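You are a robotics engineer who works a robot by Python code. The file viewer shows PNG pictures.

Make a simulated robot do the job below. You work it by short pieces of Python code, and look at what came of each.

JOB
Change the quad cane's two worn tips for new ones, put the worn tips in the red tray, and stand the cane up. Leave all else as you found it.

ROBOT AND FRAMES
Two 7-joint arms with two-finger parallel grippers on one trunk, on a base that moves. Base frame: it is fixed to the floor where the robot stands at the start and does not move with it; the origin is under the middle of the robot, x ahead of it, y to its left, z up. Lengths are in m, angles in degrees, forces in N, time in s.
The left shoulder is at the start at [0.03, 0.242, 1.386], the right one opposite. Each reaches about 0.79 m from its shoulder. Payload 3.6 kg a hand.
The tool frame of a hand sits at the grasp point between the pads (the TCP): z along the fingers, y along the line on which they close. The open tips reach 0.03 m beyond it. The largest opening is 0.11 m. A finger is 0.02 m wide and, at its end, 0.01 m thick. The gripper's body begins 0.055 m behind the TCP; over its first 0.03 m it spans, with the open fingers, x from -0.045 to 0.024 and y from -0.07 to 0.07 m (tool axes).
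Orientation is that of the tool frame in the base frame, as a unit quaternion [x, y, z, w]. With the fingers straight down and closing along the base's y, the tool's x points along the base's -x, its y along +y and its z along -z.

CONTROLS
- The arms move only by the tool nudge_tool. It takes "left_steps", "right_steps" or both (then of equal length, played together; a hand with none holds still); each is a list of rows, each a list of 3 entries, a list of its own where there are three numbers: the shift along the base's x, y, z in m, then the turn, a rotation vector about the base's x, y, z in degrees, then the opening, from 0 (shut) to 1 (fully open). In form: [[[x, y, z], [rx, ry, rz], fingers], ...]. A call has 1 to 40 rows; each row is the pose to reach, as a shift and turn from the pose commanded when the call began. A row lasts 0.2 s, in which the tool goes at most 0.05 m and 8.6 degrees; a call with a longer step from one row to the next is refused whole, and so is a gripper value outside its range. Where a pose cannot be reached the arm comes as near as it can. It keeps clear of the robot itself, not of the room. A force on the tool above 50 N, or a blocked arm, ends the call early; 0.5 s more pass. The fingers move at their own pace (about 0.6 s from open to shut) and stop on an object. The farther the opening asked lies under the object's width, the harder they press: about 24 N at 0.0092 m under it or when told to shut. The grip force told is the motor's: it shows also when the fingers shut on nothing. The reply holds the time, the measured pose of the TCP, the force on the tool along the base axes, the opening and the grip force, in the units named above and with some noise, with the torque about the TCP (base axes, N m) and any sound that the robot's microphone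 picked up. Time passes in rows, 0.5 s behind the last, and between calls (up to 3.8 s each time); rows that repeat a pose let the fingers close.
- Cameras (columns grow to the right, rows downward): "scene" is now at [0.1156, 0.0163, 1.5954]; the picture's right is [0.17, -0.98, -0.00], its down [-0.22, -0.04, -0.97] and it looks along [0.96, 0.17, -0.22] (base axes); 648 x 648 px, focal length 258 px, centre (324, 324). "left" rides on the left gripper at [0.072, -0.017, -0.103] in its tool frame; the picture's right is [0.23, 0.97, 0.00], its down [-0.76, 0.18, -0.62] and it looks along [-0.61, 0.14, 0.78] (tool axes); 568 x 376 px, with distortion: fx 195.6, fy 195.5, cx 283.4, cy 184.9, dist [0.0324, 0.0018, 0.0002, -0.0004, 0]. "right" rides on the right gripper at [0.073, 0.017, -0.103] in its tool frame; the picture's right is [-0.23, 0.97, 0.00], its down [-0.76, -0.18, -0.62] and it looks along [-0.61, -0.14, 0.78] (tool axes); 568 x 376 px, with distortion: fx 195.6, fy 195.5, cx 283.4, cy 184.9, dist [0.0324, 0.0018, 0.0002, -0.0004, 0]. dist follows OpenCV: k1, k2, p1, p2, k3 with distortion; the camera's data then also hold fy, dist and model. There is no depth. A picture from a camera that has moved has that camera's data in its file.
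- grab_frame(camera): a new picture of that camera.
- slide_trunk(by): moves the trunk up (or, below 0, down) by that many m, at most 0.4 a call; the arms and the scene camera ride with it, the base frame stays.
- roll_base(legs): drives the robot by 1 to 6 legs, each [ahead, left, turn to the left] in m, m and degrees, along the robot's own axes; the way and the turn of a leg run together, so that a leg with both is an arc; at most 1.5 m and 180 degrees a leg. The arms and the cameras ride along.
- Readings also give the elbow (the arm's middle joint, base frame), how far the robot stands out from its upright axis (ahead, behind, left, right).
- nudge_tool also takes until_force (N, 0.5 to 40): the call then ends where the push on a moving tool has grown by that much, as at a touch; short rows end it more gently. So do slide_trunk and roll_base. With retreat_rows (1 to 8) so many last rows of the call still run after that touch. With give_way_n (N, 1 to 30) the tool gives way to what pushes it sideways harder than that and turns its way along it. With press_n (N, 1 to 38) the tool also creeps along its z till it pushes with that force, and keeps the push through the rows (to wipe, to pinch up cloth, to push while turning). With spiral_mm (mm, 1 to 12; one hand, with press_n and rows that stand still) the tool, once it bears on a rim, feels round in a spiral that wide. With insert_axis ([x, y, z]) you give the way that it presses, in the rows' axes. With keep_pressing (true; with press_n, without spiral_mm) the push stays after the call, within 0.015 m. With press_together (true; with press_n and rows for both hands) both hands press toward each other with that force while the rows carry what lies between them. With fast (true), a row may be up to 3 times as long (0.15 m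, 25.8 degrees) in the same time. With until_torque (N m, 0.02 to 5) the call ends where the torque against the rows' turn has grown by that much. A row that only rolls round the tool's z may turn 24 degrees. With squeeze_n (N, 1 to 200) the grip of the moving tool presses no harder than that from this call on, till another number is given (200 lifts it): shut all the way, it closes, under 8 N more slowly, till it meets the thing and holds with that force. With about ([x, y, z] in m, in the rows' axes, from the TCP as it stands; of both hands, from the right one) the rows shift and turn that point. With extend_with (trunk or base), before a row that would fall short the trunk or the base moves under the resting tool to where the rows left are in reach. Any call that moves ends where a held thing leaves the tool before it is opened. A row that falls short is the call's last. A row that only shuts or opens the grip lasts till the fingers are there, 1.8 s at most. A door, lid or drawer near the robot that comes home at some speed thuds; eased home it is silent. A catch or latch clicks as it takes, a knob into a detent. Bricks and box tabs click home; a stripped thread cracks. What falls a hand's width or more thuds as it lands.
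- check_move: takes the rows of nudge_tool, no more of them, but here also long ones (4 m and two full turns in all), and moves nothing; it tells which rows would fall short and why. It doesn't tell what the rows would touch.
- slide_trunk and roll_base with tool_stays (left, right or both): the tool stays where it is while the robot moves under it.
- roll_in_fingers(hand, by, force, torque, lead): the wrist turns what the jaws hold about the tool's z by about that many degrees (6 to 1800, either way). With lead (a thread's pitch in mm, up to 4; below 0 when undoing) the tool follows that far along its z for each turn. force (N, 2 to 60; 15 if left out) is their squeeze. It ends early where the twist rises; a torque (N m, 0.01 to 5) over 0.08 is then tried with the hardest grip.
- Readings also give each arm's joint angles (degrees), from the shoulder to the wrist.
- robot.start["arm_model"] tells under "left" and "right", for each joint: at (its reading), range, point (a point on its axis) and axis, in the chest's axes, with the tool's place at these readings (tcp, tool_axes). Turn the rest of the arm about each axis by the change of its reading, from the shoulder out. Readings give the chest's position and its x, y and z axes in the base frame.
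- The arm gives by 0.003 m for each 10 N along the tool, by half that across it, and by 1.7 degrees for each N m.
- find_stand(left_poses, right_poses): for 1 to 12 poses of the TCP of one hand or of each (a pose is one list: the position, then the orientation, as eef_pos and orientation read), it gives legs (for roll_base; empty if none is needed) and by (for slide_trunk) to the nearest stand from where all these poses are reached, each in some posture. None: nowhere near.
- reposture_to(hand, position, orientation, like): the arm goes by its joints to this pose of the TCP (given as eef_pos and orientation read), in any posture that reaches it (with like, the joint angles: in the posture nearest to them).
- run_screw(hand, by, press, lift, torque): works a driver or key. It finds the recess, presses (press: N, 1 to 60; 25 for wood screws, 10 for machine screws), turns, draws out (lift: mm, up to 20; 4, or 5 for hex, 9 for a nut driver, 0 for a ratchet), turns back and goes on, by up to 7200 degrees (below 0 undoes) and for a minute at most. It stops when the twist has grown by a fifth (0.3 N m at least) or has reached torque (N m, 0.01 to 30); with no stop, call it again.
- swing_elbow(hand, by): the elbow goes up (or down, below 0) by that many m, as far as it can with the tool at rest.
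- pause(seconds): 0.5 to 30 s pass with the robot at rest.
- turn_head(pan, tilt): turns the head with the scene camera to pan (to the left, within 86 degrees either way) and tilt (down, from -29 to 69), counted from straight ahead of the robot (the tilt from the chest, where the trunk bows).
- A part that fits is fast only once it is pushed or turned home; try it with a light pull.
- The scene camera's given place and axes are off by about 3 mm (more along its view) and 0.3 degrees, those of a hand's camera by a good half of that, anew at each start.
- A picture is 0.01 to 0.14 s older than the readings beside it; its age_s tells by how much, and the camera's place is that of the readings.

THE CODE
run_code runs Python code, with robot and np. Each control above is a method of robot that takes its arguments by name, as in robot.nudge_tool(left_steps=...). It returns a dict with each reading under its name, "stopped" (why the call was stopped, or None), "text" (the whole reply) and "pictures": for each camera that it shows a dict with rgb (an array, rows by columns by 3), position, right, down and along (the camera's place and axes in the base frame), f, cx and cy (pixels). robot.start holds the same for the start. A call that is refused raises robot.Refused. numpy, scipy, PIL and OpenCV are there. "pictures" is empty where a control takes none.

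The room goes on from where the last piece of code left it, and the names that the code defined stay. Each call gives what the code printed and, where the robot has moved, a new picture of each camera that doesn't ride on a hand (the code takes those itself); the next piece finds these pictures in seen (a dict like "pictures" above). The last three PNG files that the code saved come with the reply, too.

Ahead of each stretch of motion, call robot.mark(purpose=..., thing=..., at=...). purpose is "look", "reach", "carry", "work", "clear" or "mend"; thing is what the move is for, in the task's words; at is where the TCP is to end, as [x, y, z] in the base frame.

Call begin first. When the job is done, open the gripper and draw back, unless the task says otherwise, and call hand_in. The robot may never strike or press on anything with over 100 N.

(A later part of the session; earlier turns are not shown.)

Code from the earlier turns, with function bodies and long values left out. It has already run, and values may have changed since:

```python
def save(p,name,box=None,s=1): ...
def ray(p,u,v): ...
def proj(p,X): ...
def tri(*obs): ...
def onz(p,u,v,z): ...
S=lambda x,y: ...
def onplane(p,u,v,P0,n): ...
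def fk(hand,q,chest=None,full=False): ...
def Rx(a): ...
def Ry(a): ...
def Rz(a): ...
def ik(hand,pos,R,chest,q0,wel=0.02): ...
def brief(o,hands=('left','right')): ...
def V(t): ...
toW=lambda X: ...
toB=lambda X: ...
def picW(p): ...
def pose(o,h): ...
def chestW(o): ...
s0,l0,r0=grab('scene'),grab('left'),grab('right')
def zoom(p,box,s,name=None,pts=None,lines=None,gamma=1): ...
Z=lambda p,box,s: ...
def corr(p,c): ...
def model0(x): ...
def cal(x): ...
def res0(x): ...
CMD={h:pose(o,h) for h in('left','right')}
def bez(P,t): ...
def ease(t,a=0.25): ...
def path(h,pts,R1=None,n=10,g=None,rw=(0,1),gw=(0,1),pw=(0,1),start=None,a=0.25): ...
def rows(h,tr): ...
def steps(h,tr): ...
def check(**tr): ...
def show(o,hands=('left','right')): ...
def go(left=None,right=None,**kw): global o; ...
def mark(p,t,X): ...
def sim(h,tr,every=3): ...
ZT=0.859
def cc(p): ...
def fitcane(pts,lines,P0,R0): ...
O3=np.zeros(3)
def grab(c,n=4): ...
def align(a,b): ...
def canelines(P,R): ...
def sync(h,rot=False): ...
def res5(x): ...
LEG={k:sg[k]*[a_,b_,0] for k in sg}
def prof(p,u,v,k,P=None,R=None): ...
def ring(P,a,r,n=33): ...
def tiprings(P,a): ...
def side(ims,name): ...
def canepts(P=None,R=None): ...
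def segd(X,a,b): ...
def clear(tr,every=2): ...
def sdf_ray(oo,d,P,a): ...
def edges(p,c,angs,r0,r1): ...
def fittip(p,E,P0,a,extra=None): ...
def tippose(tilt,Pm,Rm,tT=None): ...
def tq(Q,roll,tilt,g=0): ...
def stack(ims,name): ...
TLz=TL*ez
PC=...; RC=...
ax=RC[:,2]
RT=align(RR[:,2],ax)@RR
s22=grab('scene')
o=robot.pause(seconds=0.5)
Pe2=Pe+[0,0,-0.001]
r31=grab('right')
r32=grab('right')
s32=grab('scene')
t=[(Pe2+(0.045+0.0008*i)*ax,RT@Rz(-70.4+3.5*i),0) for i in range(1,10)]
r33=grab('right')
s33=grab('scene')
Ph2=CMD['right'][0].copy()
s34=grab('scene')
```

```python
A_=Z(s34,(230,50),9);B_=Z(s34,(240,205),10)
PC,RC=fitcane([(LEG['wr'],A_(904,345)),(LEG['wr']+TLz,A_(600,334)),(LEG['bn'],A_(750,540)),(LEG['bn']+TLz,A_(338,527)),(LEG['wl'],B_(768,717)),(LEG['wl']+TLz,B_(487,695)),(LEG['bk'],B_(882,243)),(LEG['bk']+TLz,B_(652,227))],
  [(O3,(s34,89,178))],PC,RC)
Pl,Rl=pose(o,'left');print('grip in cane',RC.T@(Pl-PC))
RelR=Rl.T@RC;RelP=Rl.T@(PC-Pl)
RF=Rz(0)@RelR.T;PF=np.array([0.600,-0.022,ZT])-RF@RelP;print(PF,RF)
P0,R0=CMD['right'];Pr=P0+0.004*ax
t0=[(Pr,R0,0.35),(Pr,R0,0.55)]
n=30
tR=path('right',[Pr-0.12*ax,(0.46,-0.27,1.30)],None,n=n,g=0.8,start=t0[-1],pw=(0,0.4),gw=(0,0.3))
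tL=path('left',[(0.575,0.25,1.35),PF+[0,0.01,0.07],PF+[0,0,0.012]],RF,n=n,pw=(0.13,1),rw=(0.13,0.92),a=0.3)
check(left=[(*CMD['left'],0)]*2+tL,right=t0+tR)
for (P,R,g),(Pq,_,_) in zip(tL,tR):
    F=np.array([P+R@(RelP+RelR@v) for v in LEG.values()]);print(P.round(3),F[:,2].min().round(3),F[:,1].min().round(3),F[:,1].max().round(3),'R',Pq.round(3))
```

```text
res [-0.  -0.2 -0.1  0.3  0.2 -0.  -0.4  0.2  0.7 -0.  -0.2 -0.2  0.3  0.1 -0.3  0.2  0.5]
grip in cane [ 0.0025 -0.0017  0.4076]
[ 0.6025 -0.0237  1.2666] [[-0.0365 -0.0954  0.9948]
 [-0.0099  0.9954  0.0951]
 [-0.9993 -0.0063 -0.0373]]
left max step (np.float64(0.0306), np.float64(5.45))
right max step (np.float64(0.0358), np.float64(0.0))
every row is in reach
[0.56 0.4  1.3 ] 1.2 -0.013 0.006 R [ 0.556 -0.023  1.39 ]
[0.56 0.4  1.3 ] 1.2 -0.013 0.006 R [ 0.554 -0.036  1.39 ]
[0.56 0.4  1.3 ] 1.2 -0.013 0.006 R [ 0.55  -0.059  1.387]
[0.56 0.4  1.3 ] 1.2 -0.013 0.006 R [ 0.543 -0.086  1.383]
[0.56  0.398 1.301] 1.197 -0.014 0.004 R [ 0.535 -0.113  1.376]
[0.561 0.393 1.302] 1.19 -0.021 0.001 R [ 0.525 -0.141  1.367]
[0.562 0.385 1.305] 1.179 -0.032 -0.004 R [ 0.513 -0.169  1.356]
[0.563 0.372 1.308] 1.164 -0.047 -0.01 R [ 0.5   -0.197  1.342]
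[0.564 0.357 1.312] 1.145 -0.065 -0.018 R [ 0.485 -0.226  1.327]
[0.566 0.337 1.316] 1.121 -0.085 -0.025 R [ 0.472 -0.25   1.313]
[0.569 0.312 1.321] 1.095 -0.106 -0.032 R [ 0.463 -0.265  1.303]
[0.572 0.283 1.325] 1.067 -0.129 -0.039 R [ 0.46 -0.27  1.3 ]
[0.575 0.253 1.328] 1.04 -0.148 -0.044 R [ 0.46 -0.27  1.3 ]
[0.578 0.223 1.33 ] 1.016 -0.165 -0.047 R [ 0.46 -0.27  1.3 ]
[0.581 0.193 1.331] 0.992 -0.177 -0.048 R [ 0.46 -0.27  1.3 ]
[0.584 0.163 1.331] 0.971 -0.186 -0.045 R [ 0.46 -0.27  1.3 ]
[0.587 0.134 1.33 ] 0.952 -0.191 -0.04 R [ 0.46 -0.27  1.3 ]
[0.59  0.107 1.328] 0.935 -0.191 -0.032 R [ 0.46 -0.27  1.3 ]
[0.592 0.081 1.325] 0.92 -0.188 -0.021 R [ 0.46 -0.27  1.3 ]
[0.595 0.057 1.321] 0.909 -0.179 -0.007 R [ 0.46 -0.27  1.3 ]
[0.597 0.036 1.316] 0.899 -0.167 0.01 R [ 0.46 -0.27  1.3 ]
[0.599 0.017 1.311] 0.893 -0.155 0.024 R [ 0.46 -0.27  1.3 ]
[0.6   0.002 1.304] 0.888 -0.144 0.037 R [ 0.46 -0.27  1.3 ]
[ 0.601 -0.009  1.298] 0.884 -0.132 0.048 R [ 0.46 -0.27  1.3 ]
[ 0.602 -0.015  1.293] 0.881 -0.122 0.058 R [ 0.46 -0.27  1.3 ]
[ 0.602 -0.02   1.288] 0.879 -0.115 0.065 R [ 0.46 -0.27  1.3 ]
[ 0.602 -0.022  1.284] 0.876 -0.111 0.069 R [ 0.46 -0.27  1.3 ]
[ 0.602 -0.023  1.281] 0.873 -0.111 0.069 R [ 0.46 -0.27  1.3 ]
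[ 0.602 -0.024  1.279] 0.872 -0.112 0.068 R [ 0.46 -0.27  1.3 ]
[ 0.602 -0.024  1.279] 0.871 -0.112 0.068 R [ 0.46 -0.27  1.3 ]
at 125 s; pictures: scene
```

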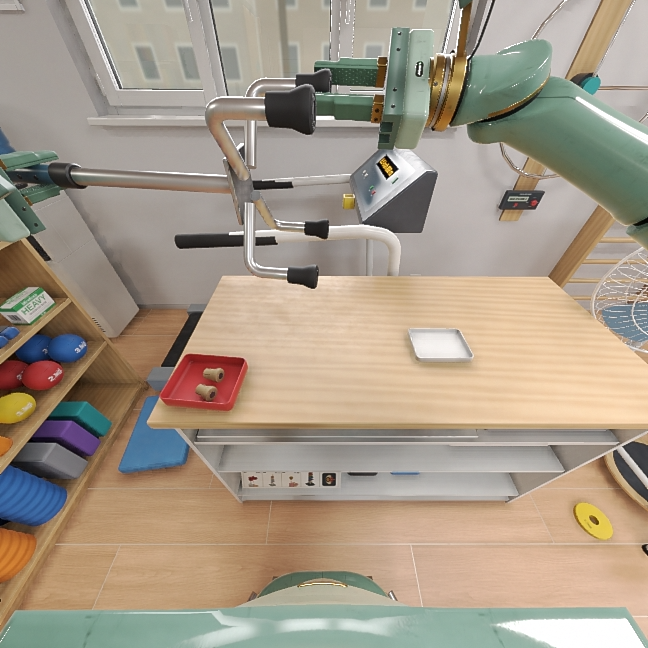

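```python
mark('clear','second new tip',Pr)
go(right=t0)
mark('carry','quad cane',PF)
go(left=tL,right=tR)
s35=grab('scene',2);r35=grab('right',2)
Pl,Rl=pose(o,'left');L=canelines(Pl+Rl@RelP,Rl@RelR)
zoom(cc(s35),(200,0,450,420),3,'a.png',lines=L);zoom(cc(r35),(0,0,568,376),2.4,'r.png',lines=L)
```

```text
stopped: None t 125.1
left [0.562  0.4012 1.2996] err mm [ 2.   1.2 -0.4] deg [-0.25  0.03  0.41] F [ 0.5  0.7 -8.3] T [ 0.151 -0.056  0.04 ] gap 0.0246 24.4 
   q [99.4, 85.6, -80.6, 115.0, 40.0, -27.1, 157.5] el [0.113 0.549 1.242]
right [ 0.5588 -0.0213  1.3922] err mm [ 1.9 -2.7  1.8] deg [ 0.15  0.03 -0.2 ] F [-0.5  0.3  0.1] T [-0.022  0.006  0.01 ] gap 0.0602 0.1 
   q [104.5, 32.6, -74.2, 79.5, -34.7, 44.8, -107.1] el [ 0.331 -0.388  1.281]
  >> right joints allow a turn about the tool's z of: [340.0, -80.0]
stopped: None t 131.9
left [ 0.6042 -0.0243  1.2787] err mm [ 1.7 -0.6  0.1] deg [-0.13  0.19 -0.23] F [ 0.2 -0.5 -8.5] T [-0.041 -0.03  -0.04 ] gap 0.0246 23.7 
   q [115.6, 5.3, -102.1, 93.3, 56.0, -108.6, 136.1] el [0.356 0.237 1.33 ]
right [ 0.4598 -0.2714  1.2999] err mm [-0.2 -1.4 -0.1] deg [ 0.23  0.34 -0.34] F [0.3 0.4 1.4] T [-0.036  0.019 -0.02 ] gap 0.0884 0.1 
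   q [85.6, 74.9, -65.4, 98.3, -27.3, 71.0, -132.3] el [ 0.162 -0.54   1.226]
  >> left joints allow a turn about the tool's z of: [330.0, -110.0]
  >> right joints allow a turn about the tool's z of: [320.0, -40.0]
at 132 s; pictures: scene, a.png, r.png
```

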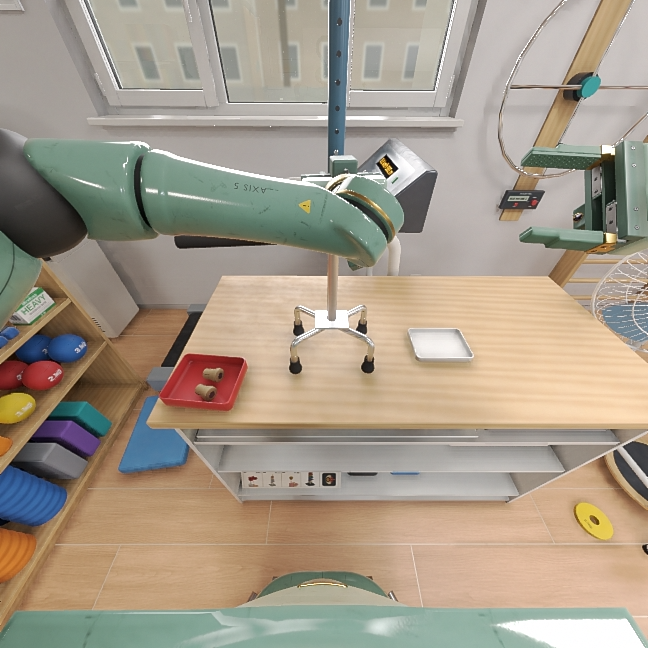

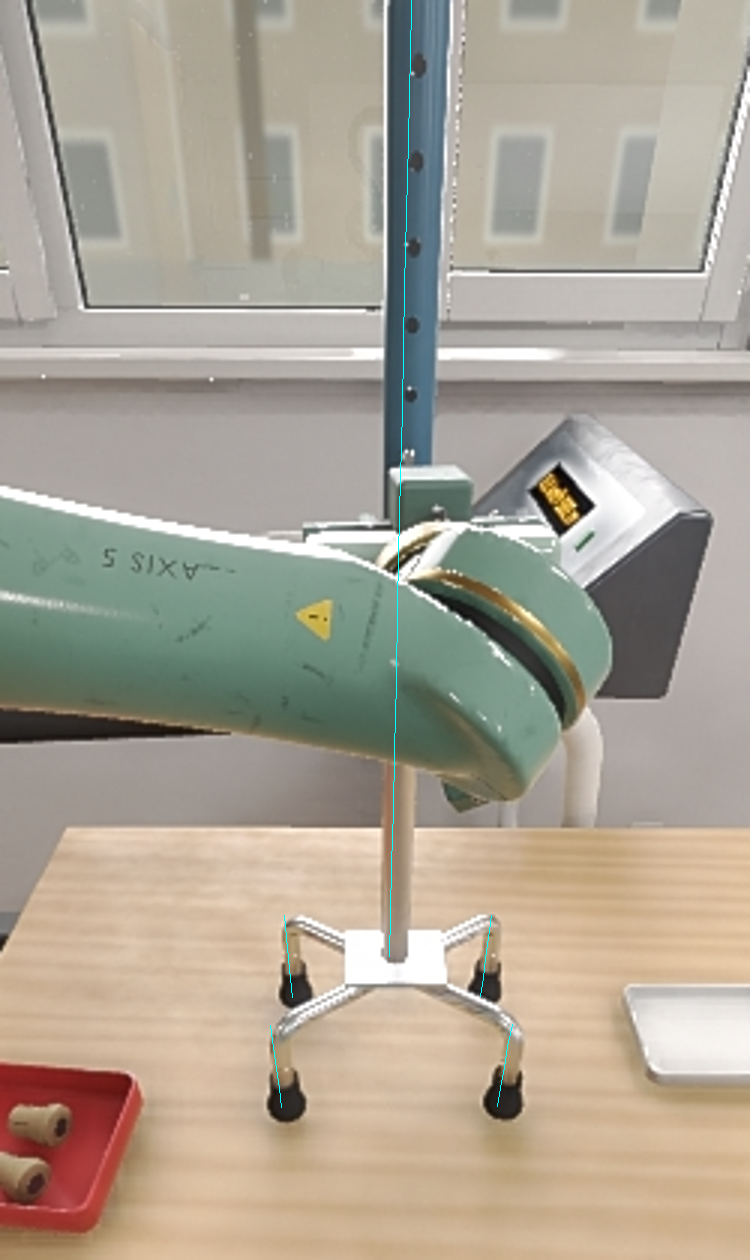

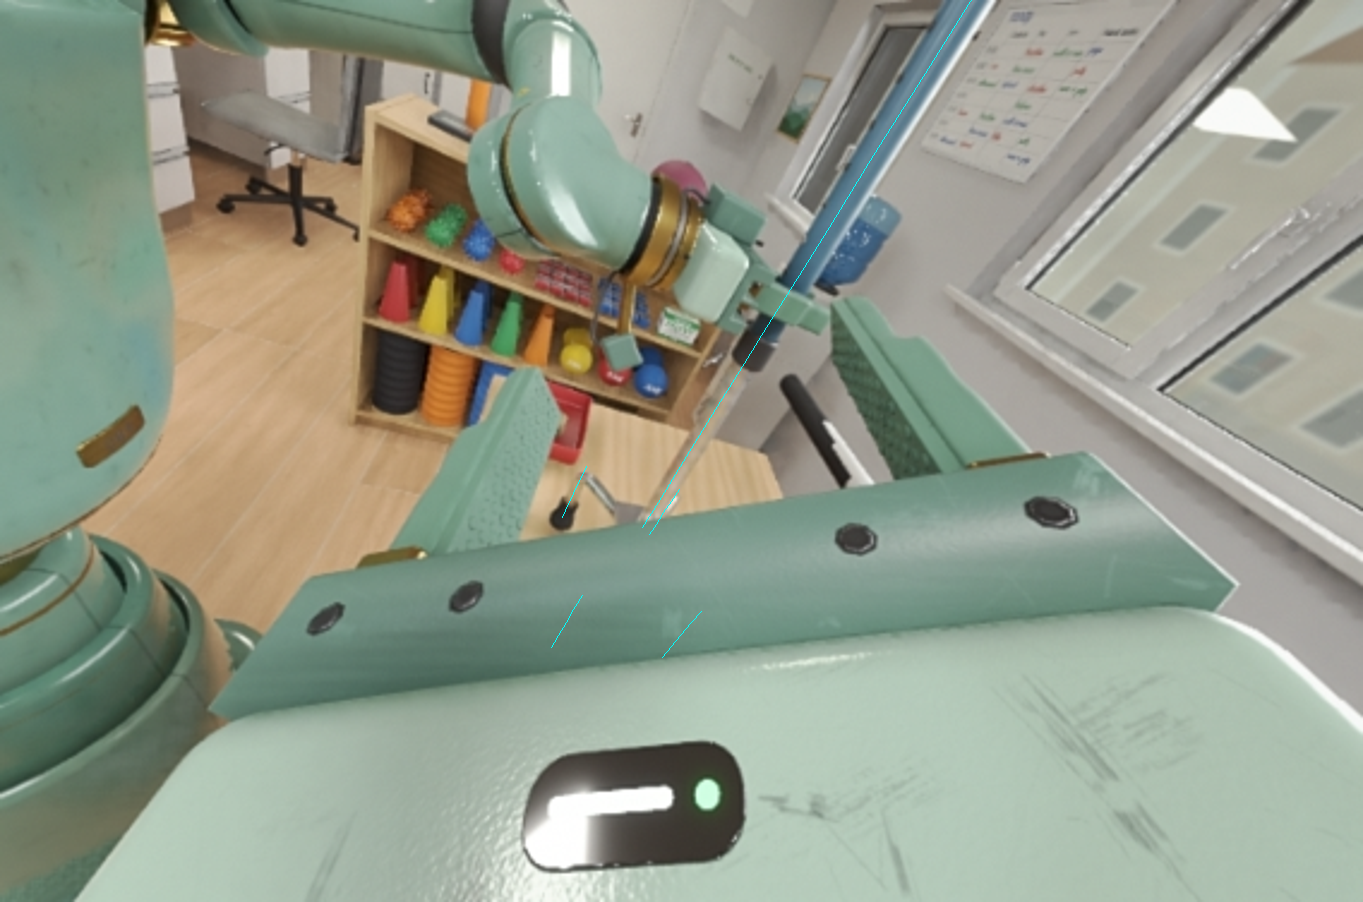

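```python
go(left=path('left',[PF+[0,0,-0.008]],n=9,a=0.1),until_force=10)
sync('left')
```

```text
stopped: stopped in row 8 (left hand): the force on the tool changed by as much as was asked; the commanded pose now lies on the row's line, as far along as the tool got t 134.0
left [ 0.6032 -0.0237  1.2675] err mm [ 0.7 -0.1  8.9] deg [ 0.13  0.05 -0.05] F [ 0.7  1.  -6.1] T [-0.117 -0.069  0.01 ] gap 0.0246 23.7 
   q [114.2, 5.4, -102.5, 93.7, 54.8, -109.3, 136.9] el [0.362 0.238 1.324]
right [ 0.4595 -0.2714  1.3   ] err mm [-0.5 -1.4  0. ] deg [ 0.23  0.34 -0.34] F [-0.2  0.3  0.4] T [-0.04  -0.044 -0.01 ] gap 0.0884 0.0 
   q [85.6, 74.9, -65.4, 98.2, -27.3, 71.0, -132.3] el [ 0.162 -0.54   1.226]
  >> left joints allow a turn about the tool's z of: [330.0, -110.0]
  >> stopped in row 8 (left hand): the force on the tool changed by as much as was asked; the commanded pose now lies on the row's line, as far along as the tool got
at 134 s; pictures: scene
```

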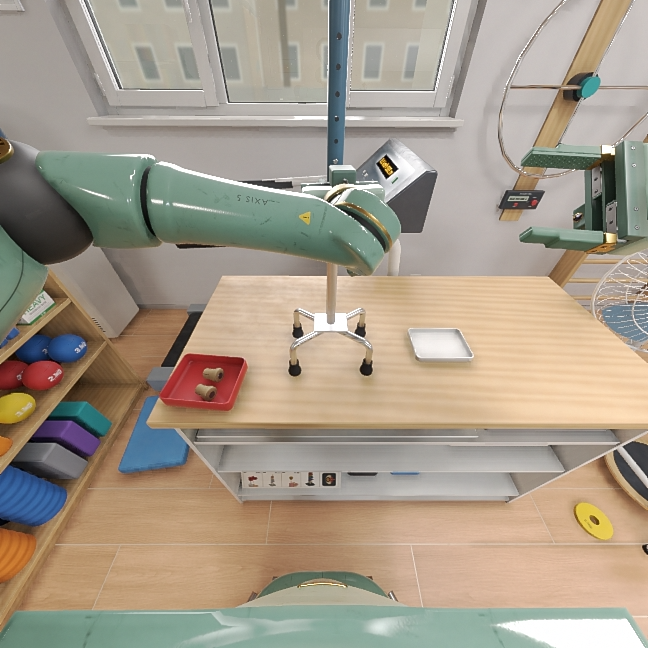

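```python
P0=CMD['left'][0]+[0,0,-0.002];zg=RF[:,2]
t=[(P0,RF,0),(P0,RF,0.28),(P0,RF,0.45),(P0,RF,0.6)]
Pend=np.array([0.47,0.17,1.29])
t+=path('left',[P0-0.11*zg,P0-0.14*zg+[0,0.03,0],Pend],None,n=13,g=1,start=t[-1],gw=(0,0.4))
check(left=t)
for P,R,g in t[4:]:
    c=R.T@(np.array([0.6,-0.022,P[2]])-P);assert c[2]>0.06 or abs(c[1])<0.008,c
mark('clear','quad cane',Pend)
go(left=t)
s36=grab('scene');r36=grab('right',2)
stack([zoom(q,(150,290,490,420),4) for q in(s0,s36)],'a.png');side([zoom(q,(280,295,390,390),7) for q in(s0,s36)],'b.png');zoom(r36,(0,0,568,376),2,'r.png')
```

```text
left max step (np.float64(0.038), np.float64(0.0))
every row is in reach
stopped: None t 137.9
left [0.4676 0.169  1.2892] err mm [-2.4 -1.  -0.8] deg [ 0.17 -0.39  0.13] F [ 0.2  0.5 -0.2] T [-0.005 -0.036  0.02 ] gap 0.1078 0.1 
   q [116.6, 45.4, -93.9, 143.5, 66.0, -128.4, 141.8] el [0.287 0.439 1.314]
right [ 0.4593 -0.2713  1.3001] err mm [-0.7 -1.3  0.1] deg [ 0.23  0.34 -0.34] F [ 0.7  0.7 -0.3] T [-0.016  0.028  0.   ] gap 0.0884 0.1 
   q [85.7, 74.9, -65.4, 98.3, -27.3, 71.0, -132.1] el [ 0.165 -0.538  1.224]
  >> left joints allow a turn about the tool's z of: [340.0, -140.0]
at 138 s; pictures: scene, a.png, b.png, r.png
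```

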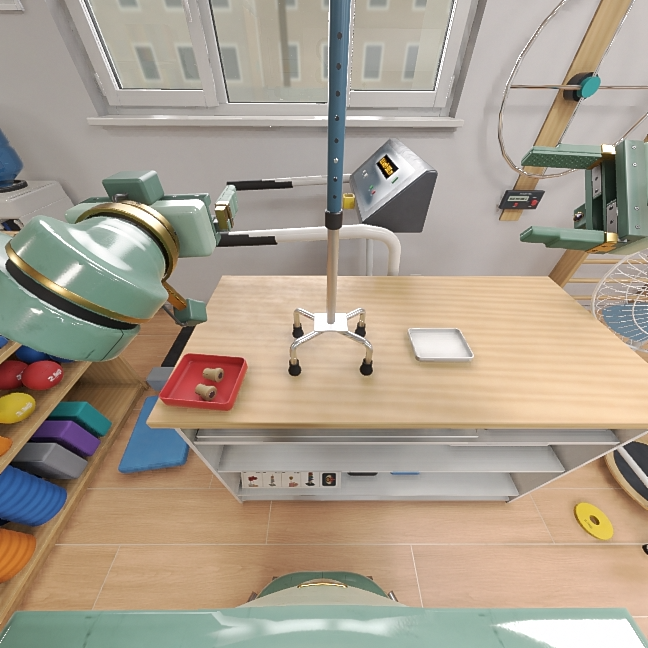

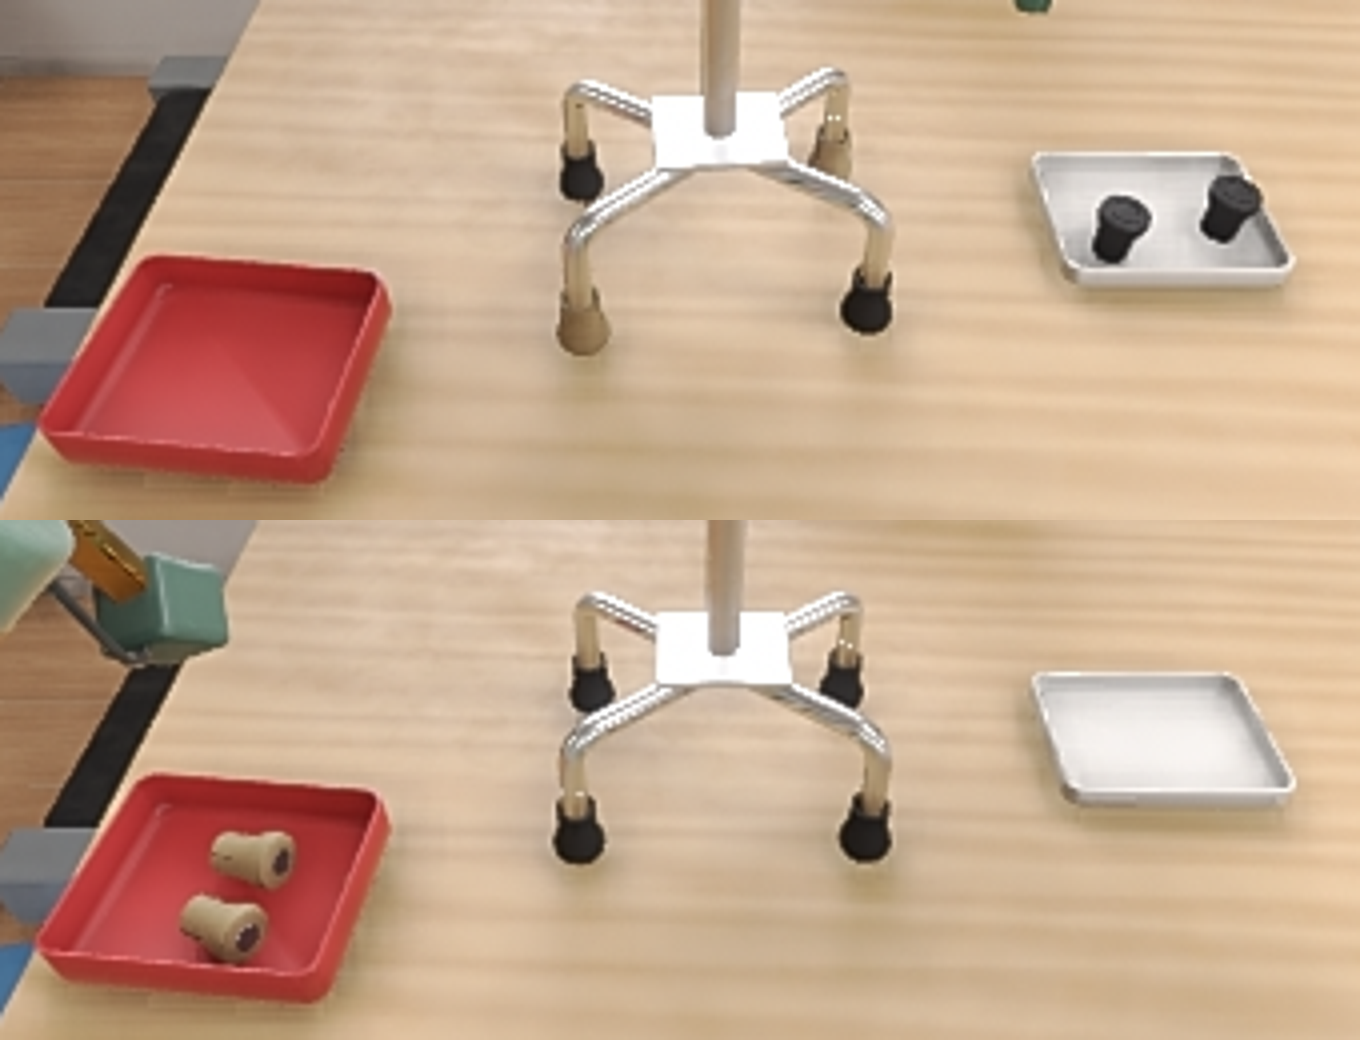

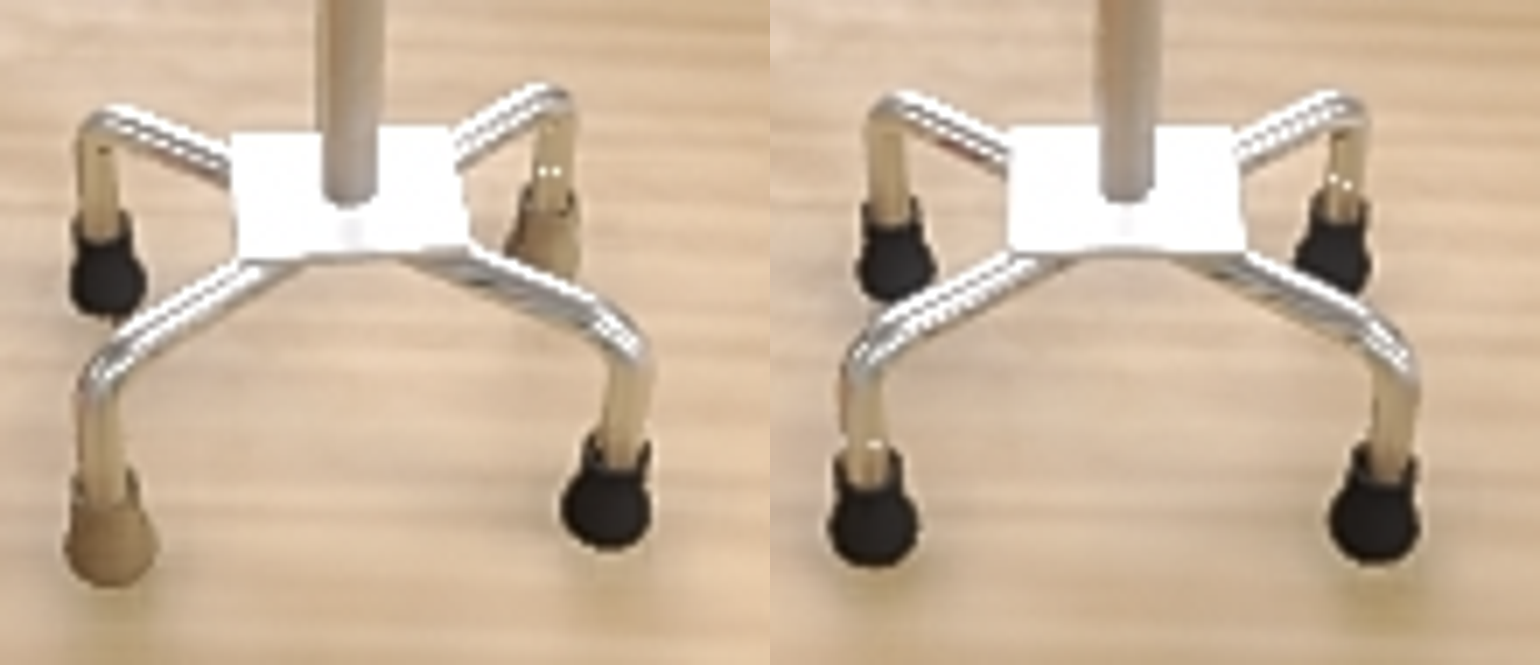

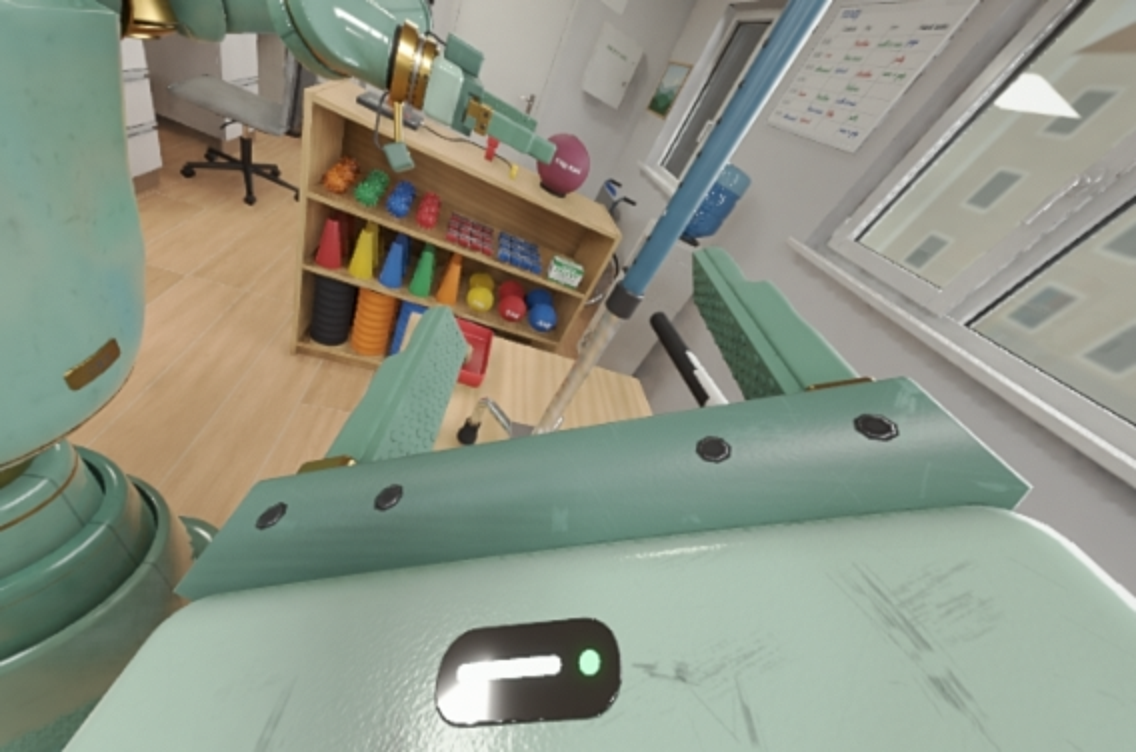

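Request:
hand_in()

```text
Handed in.
```

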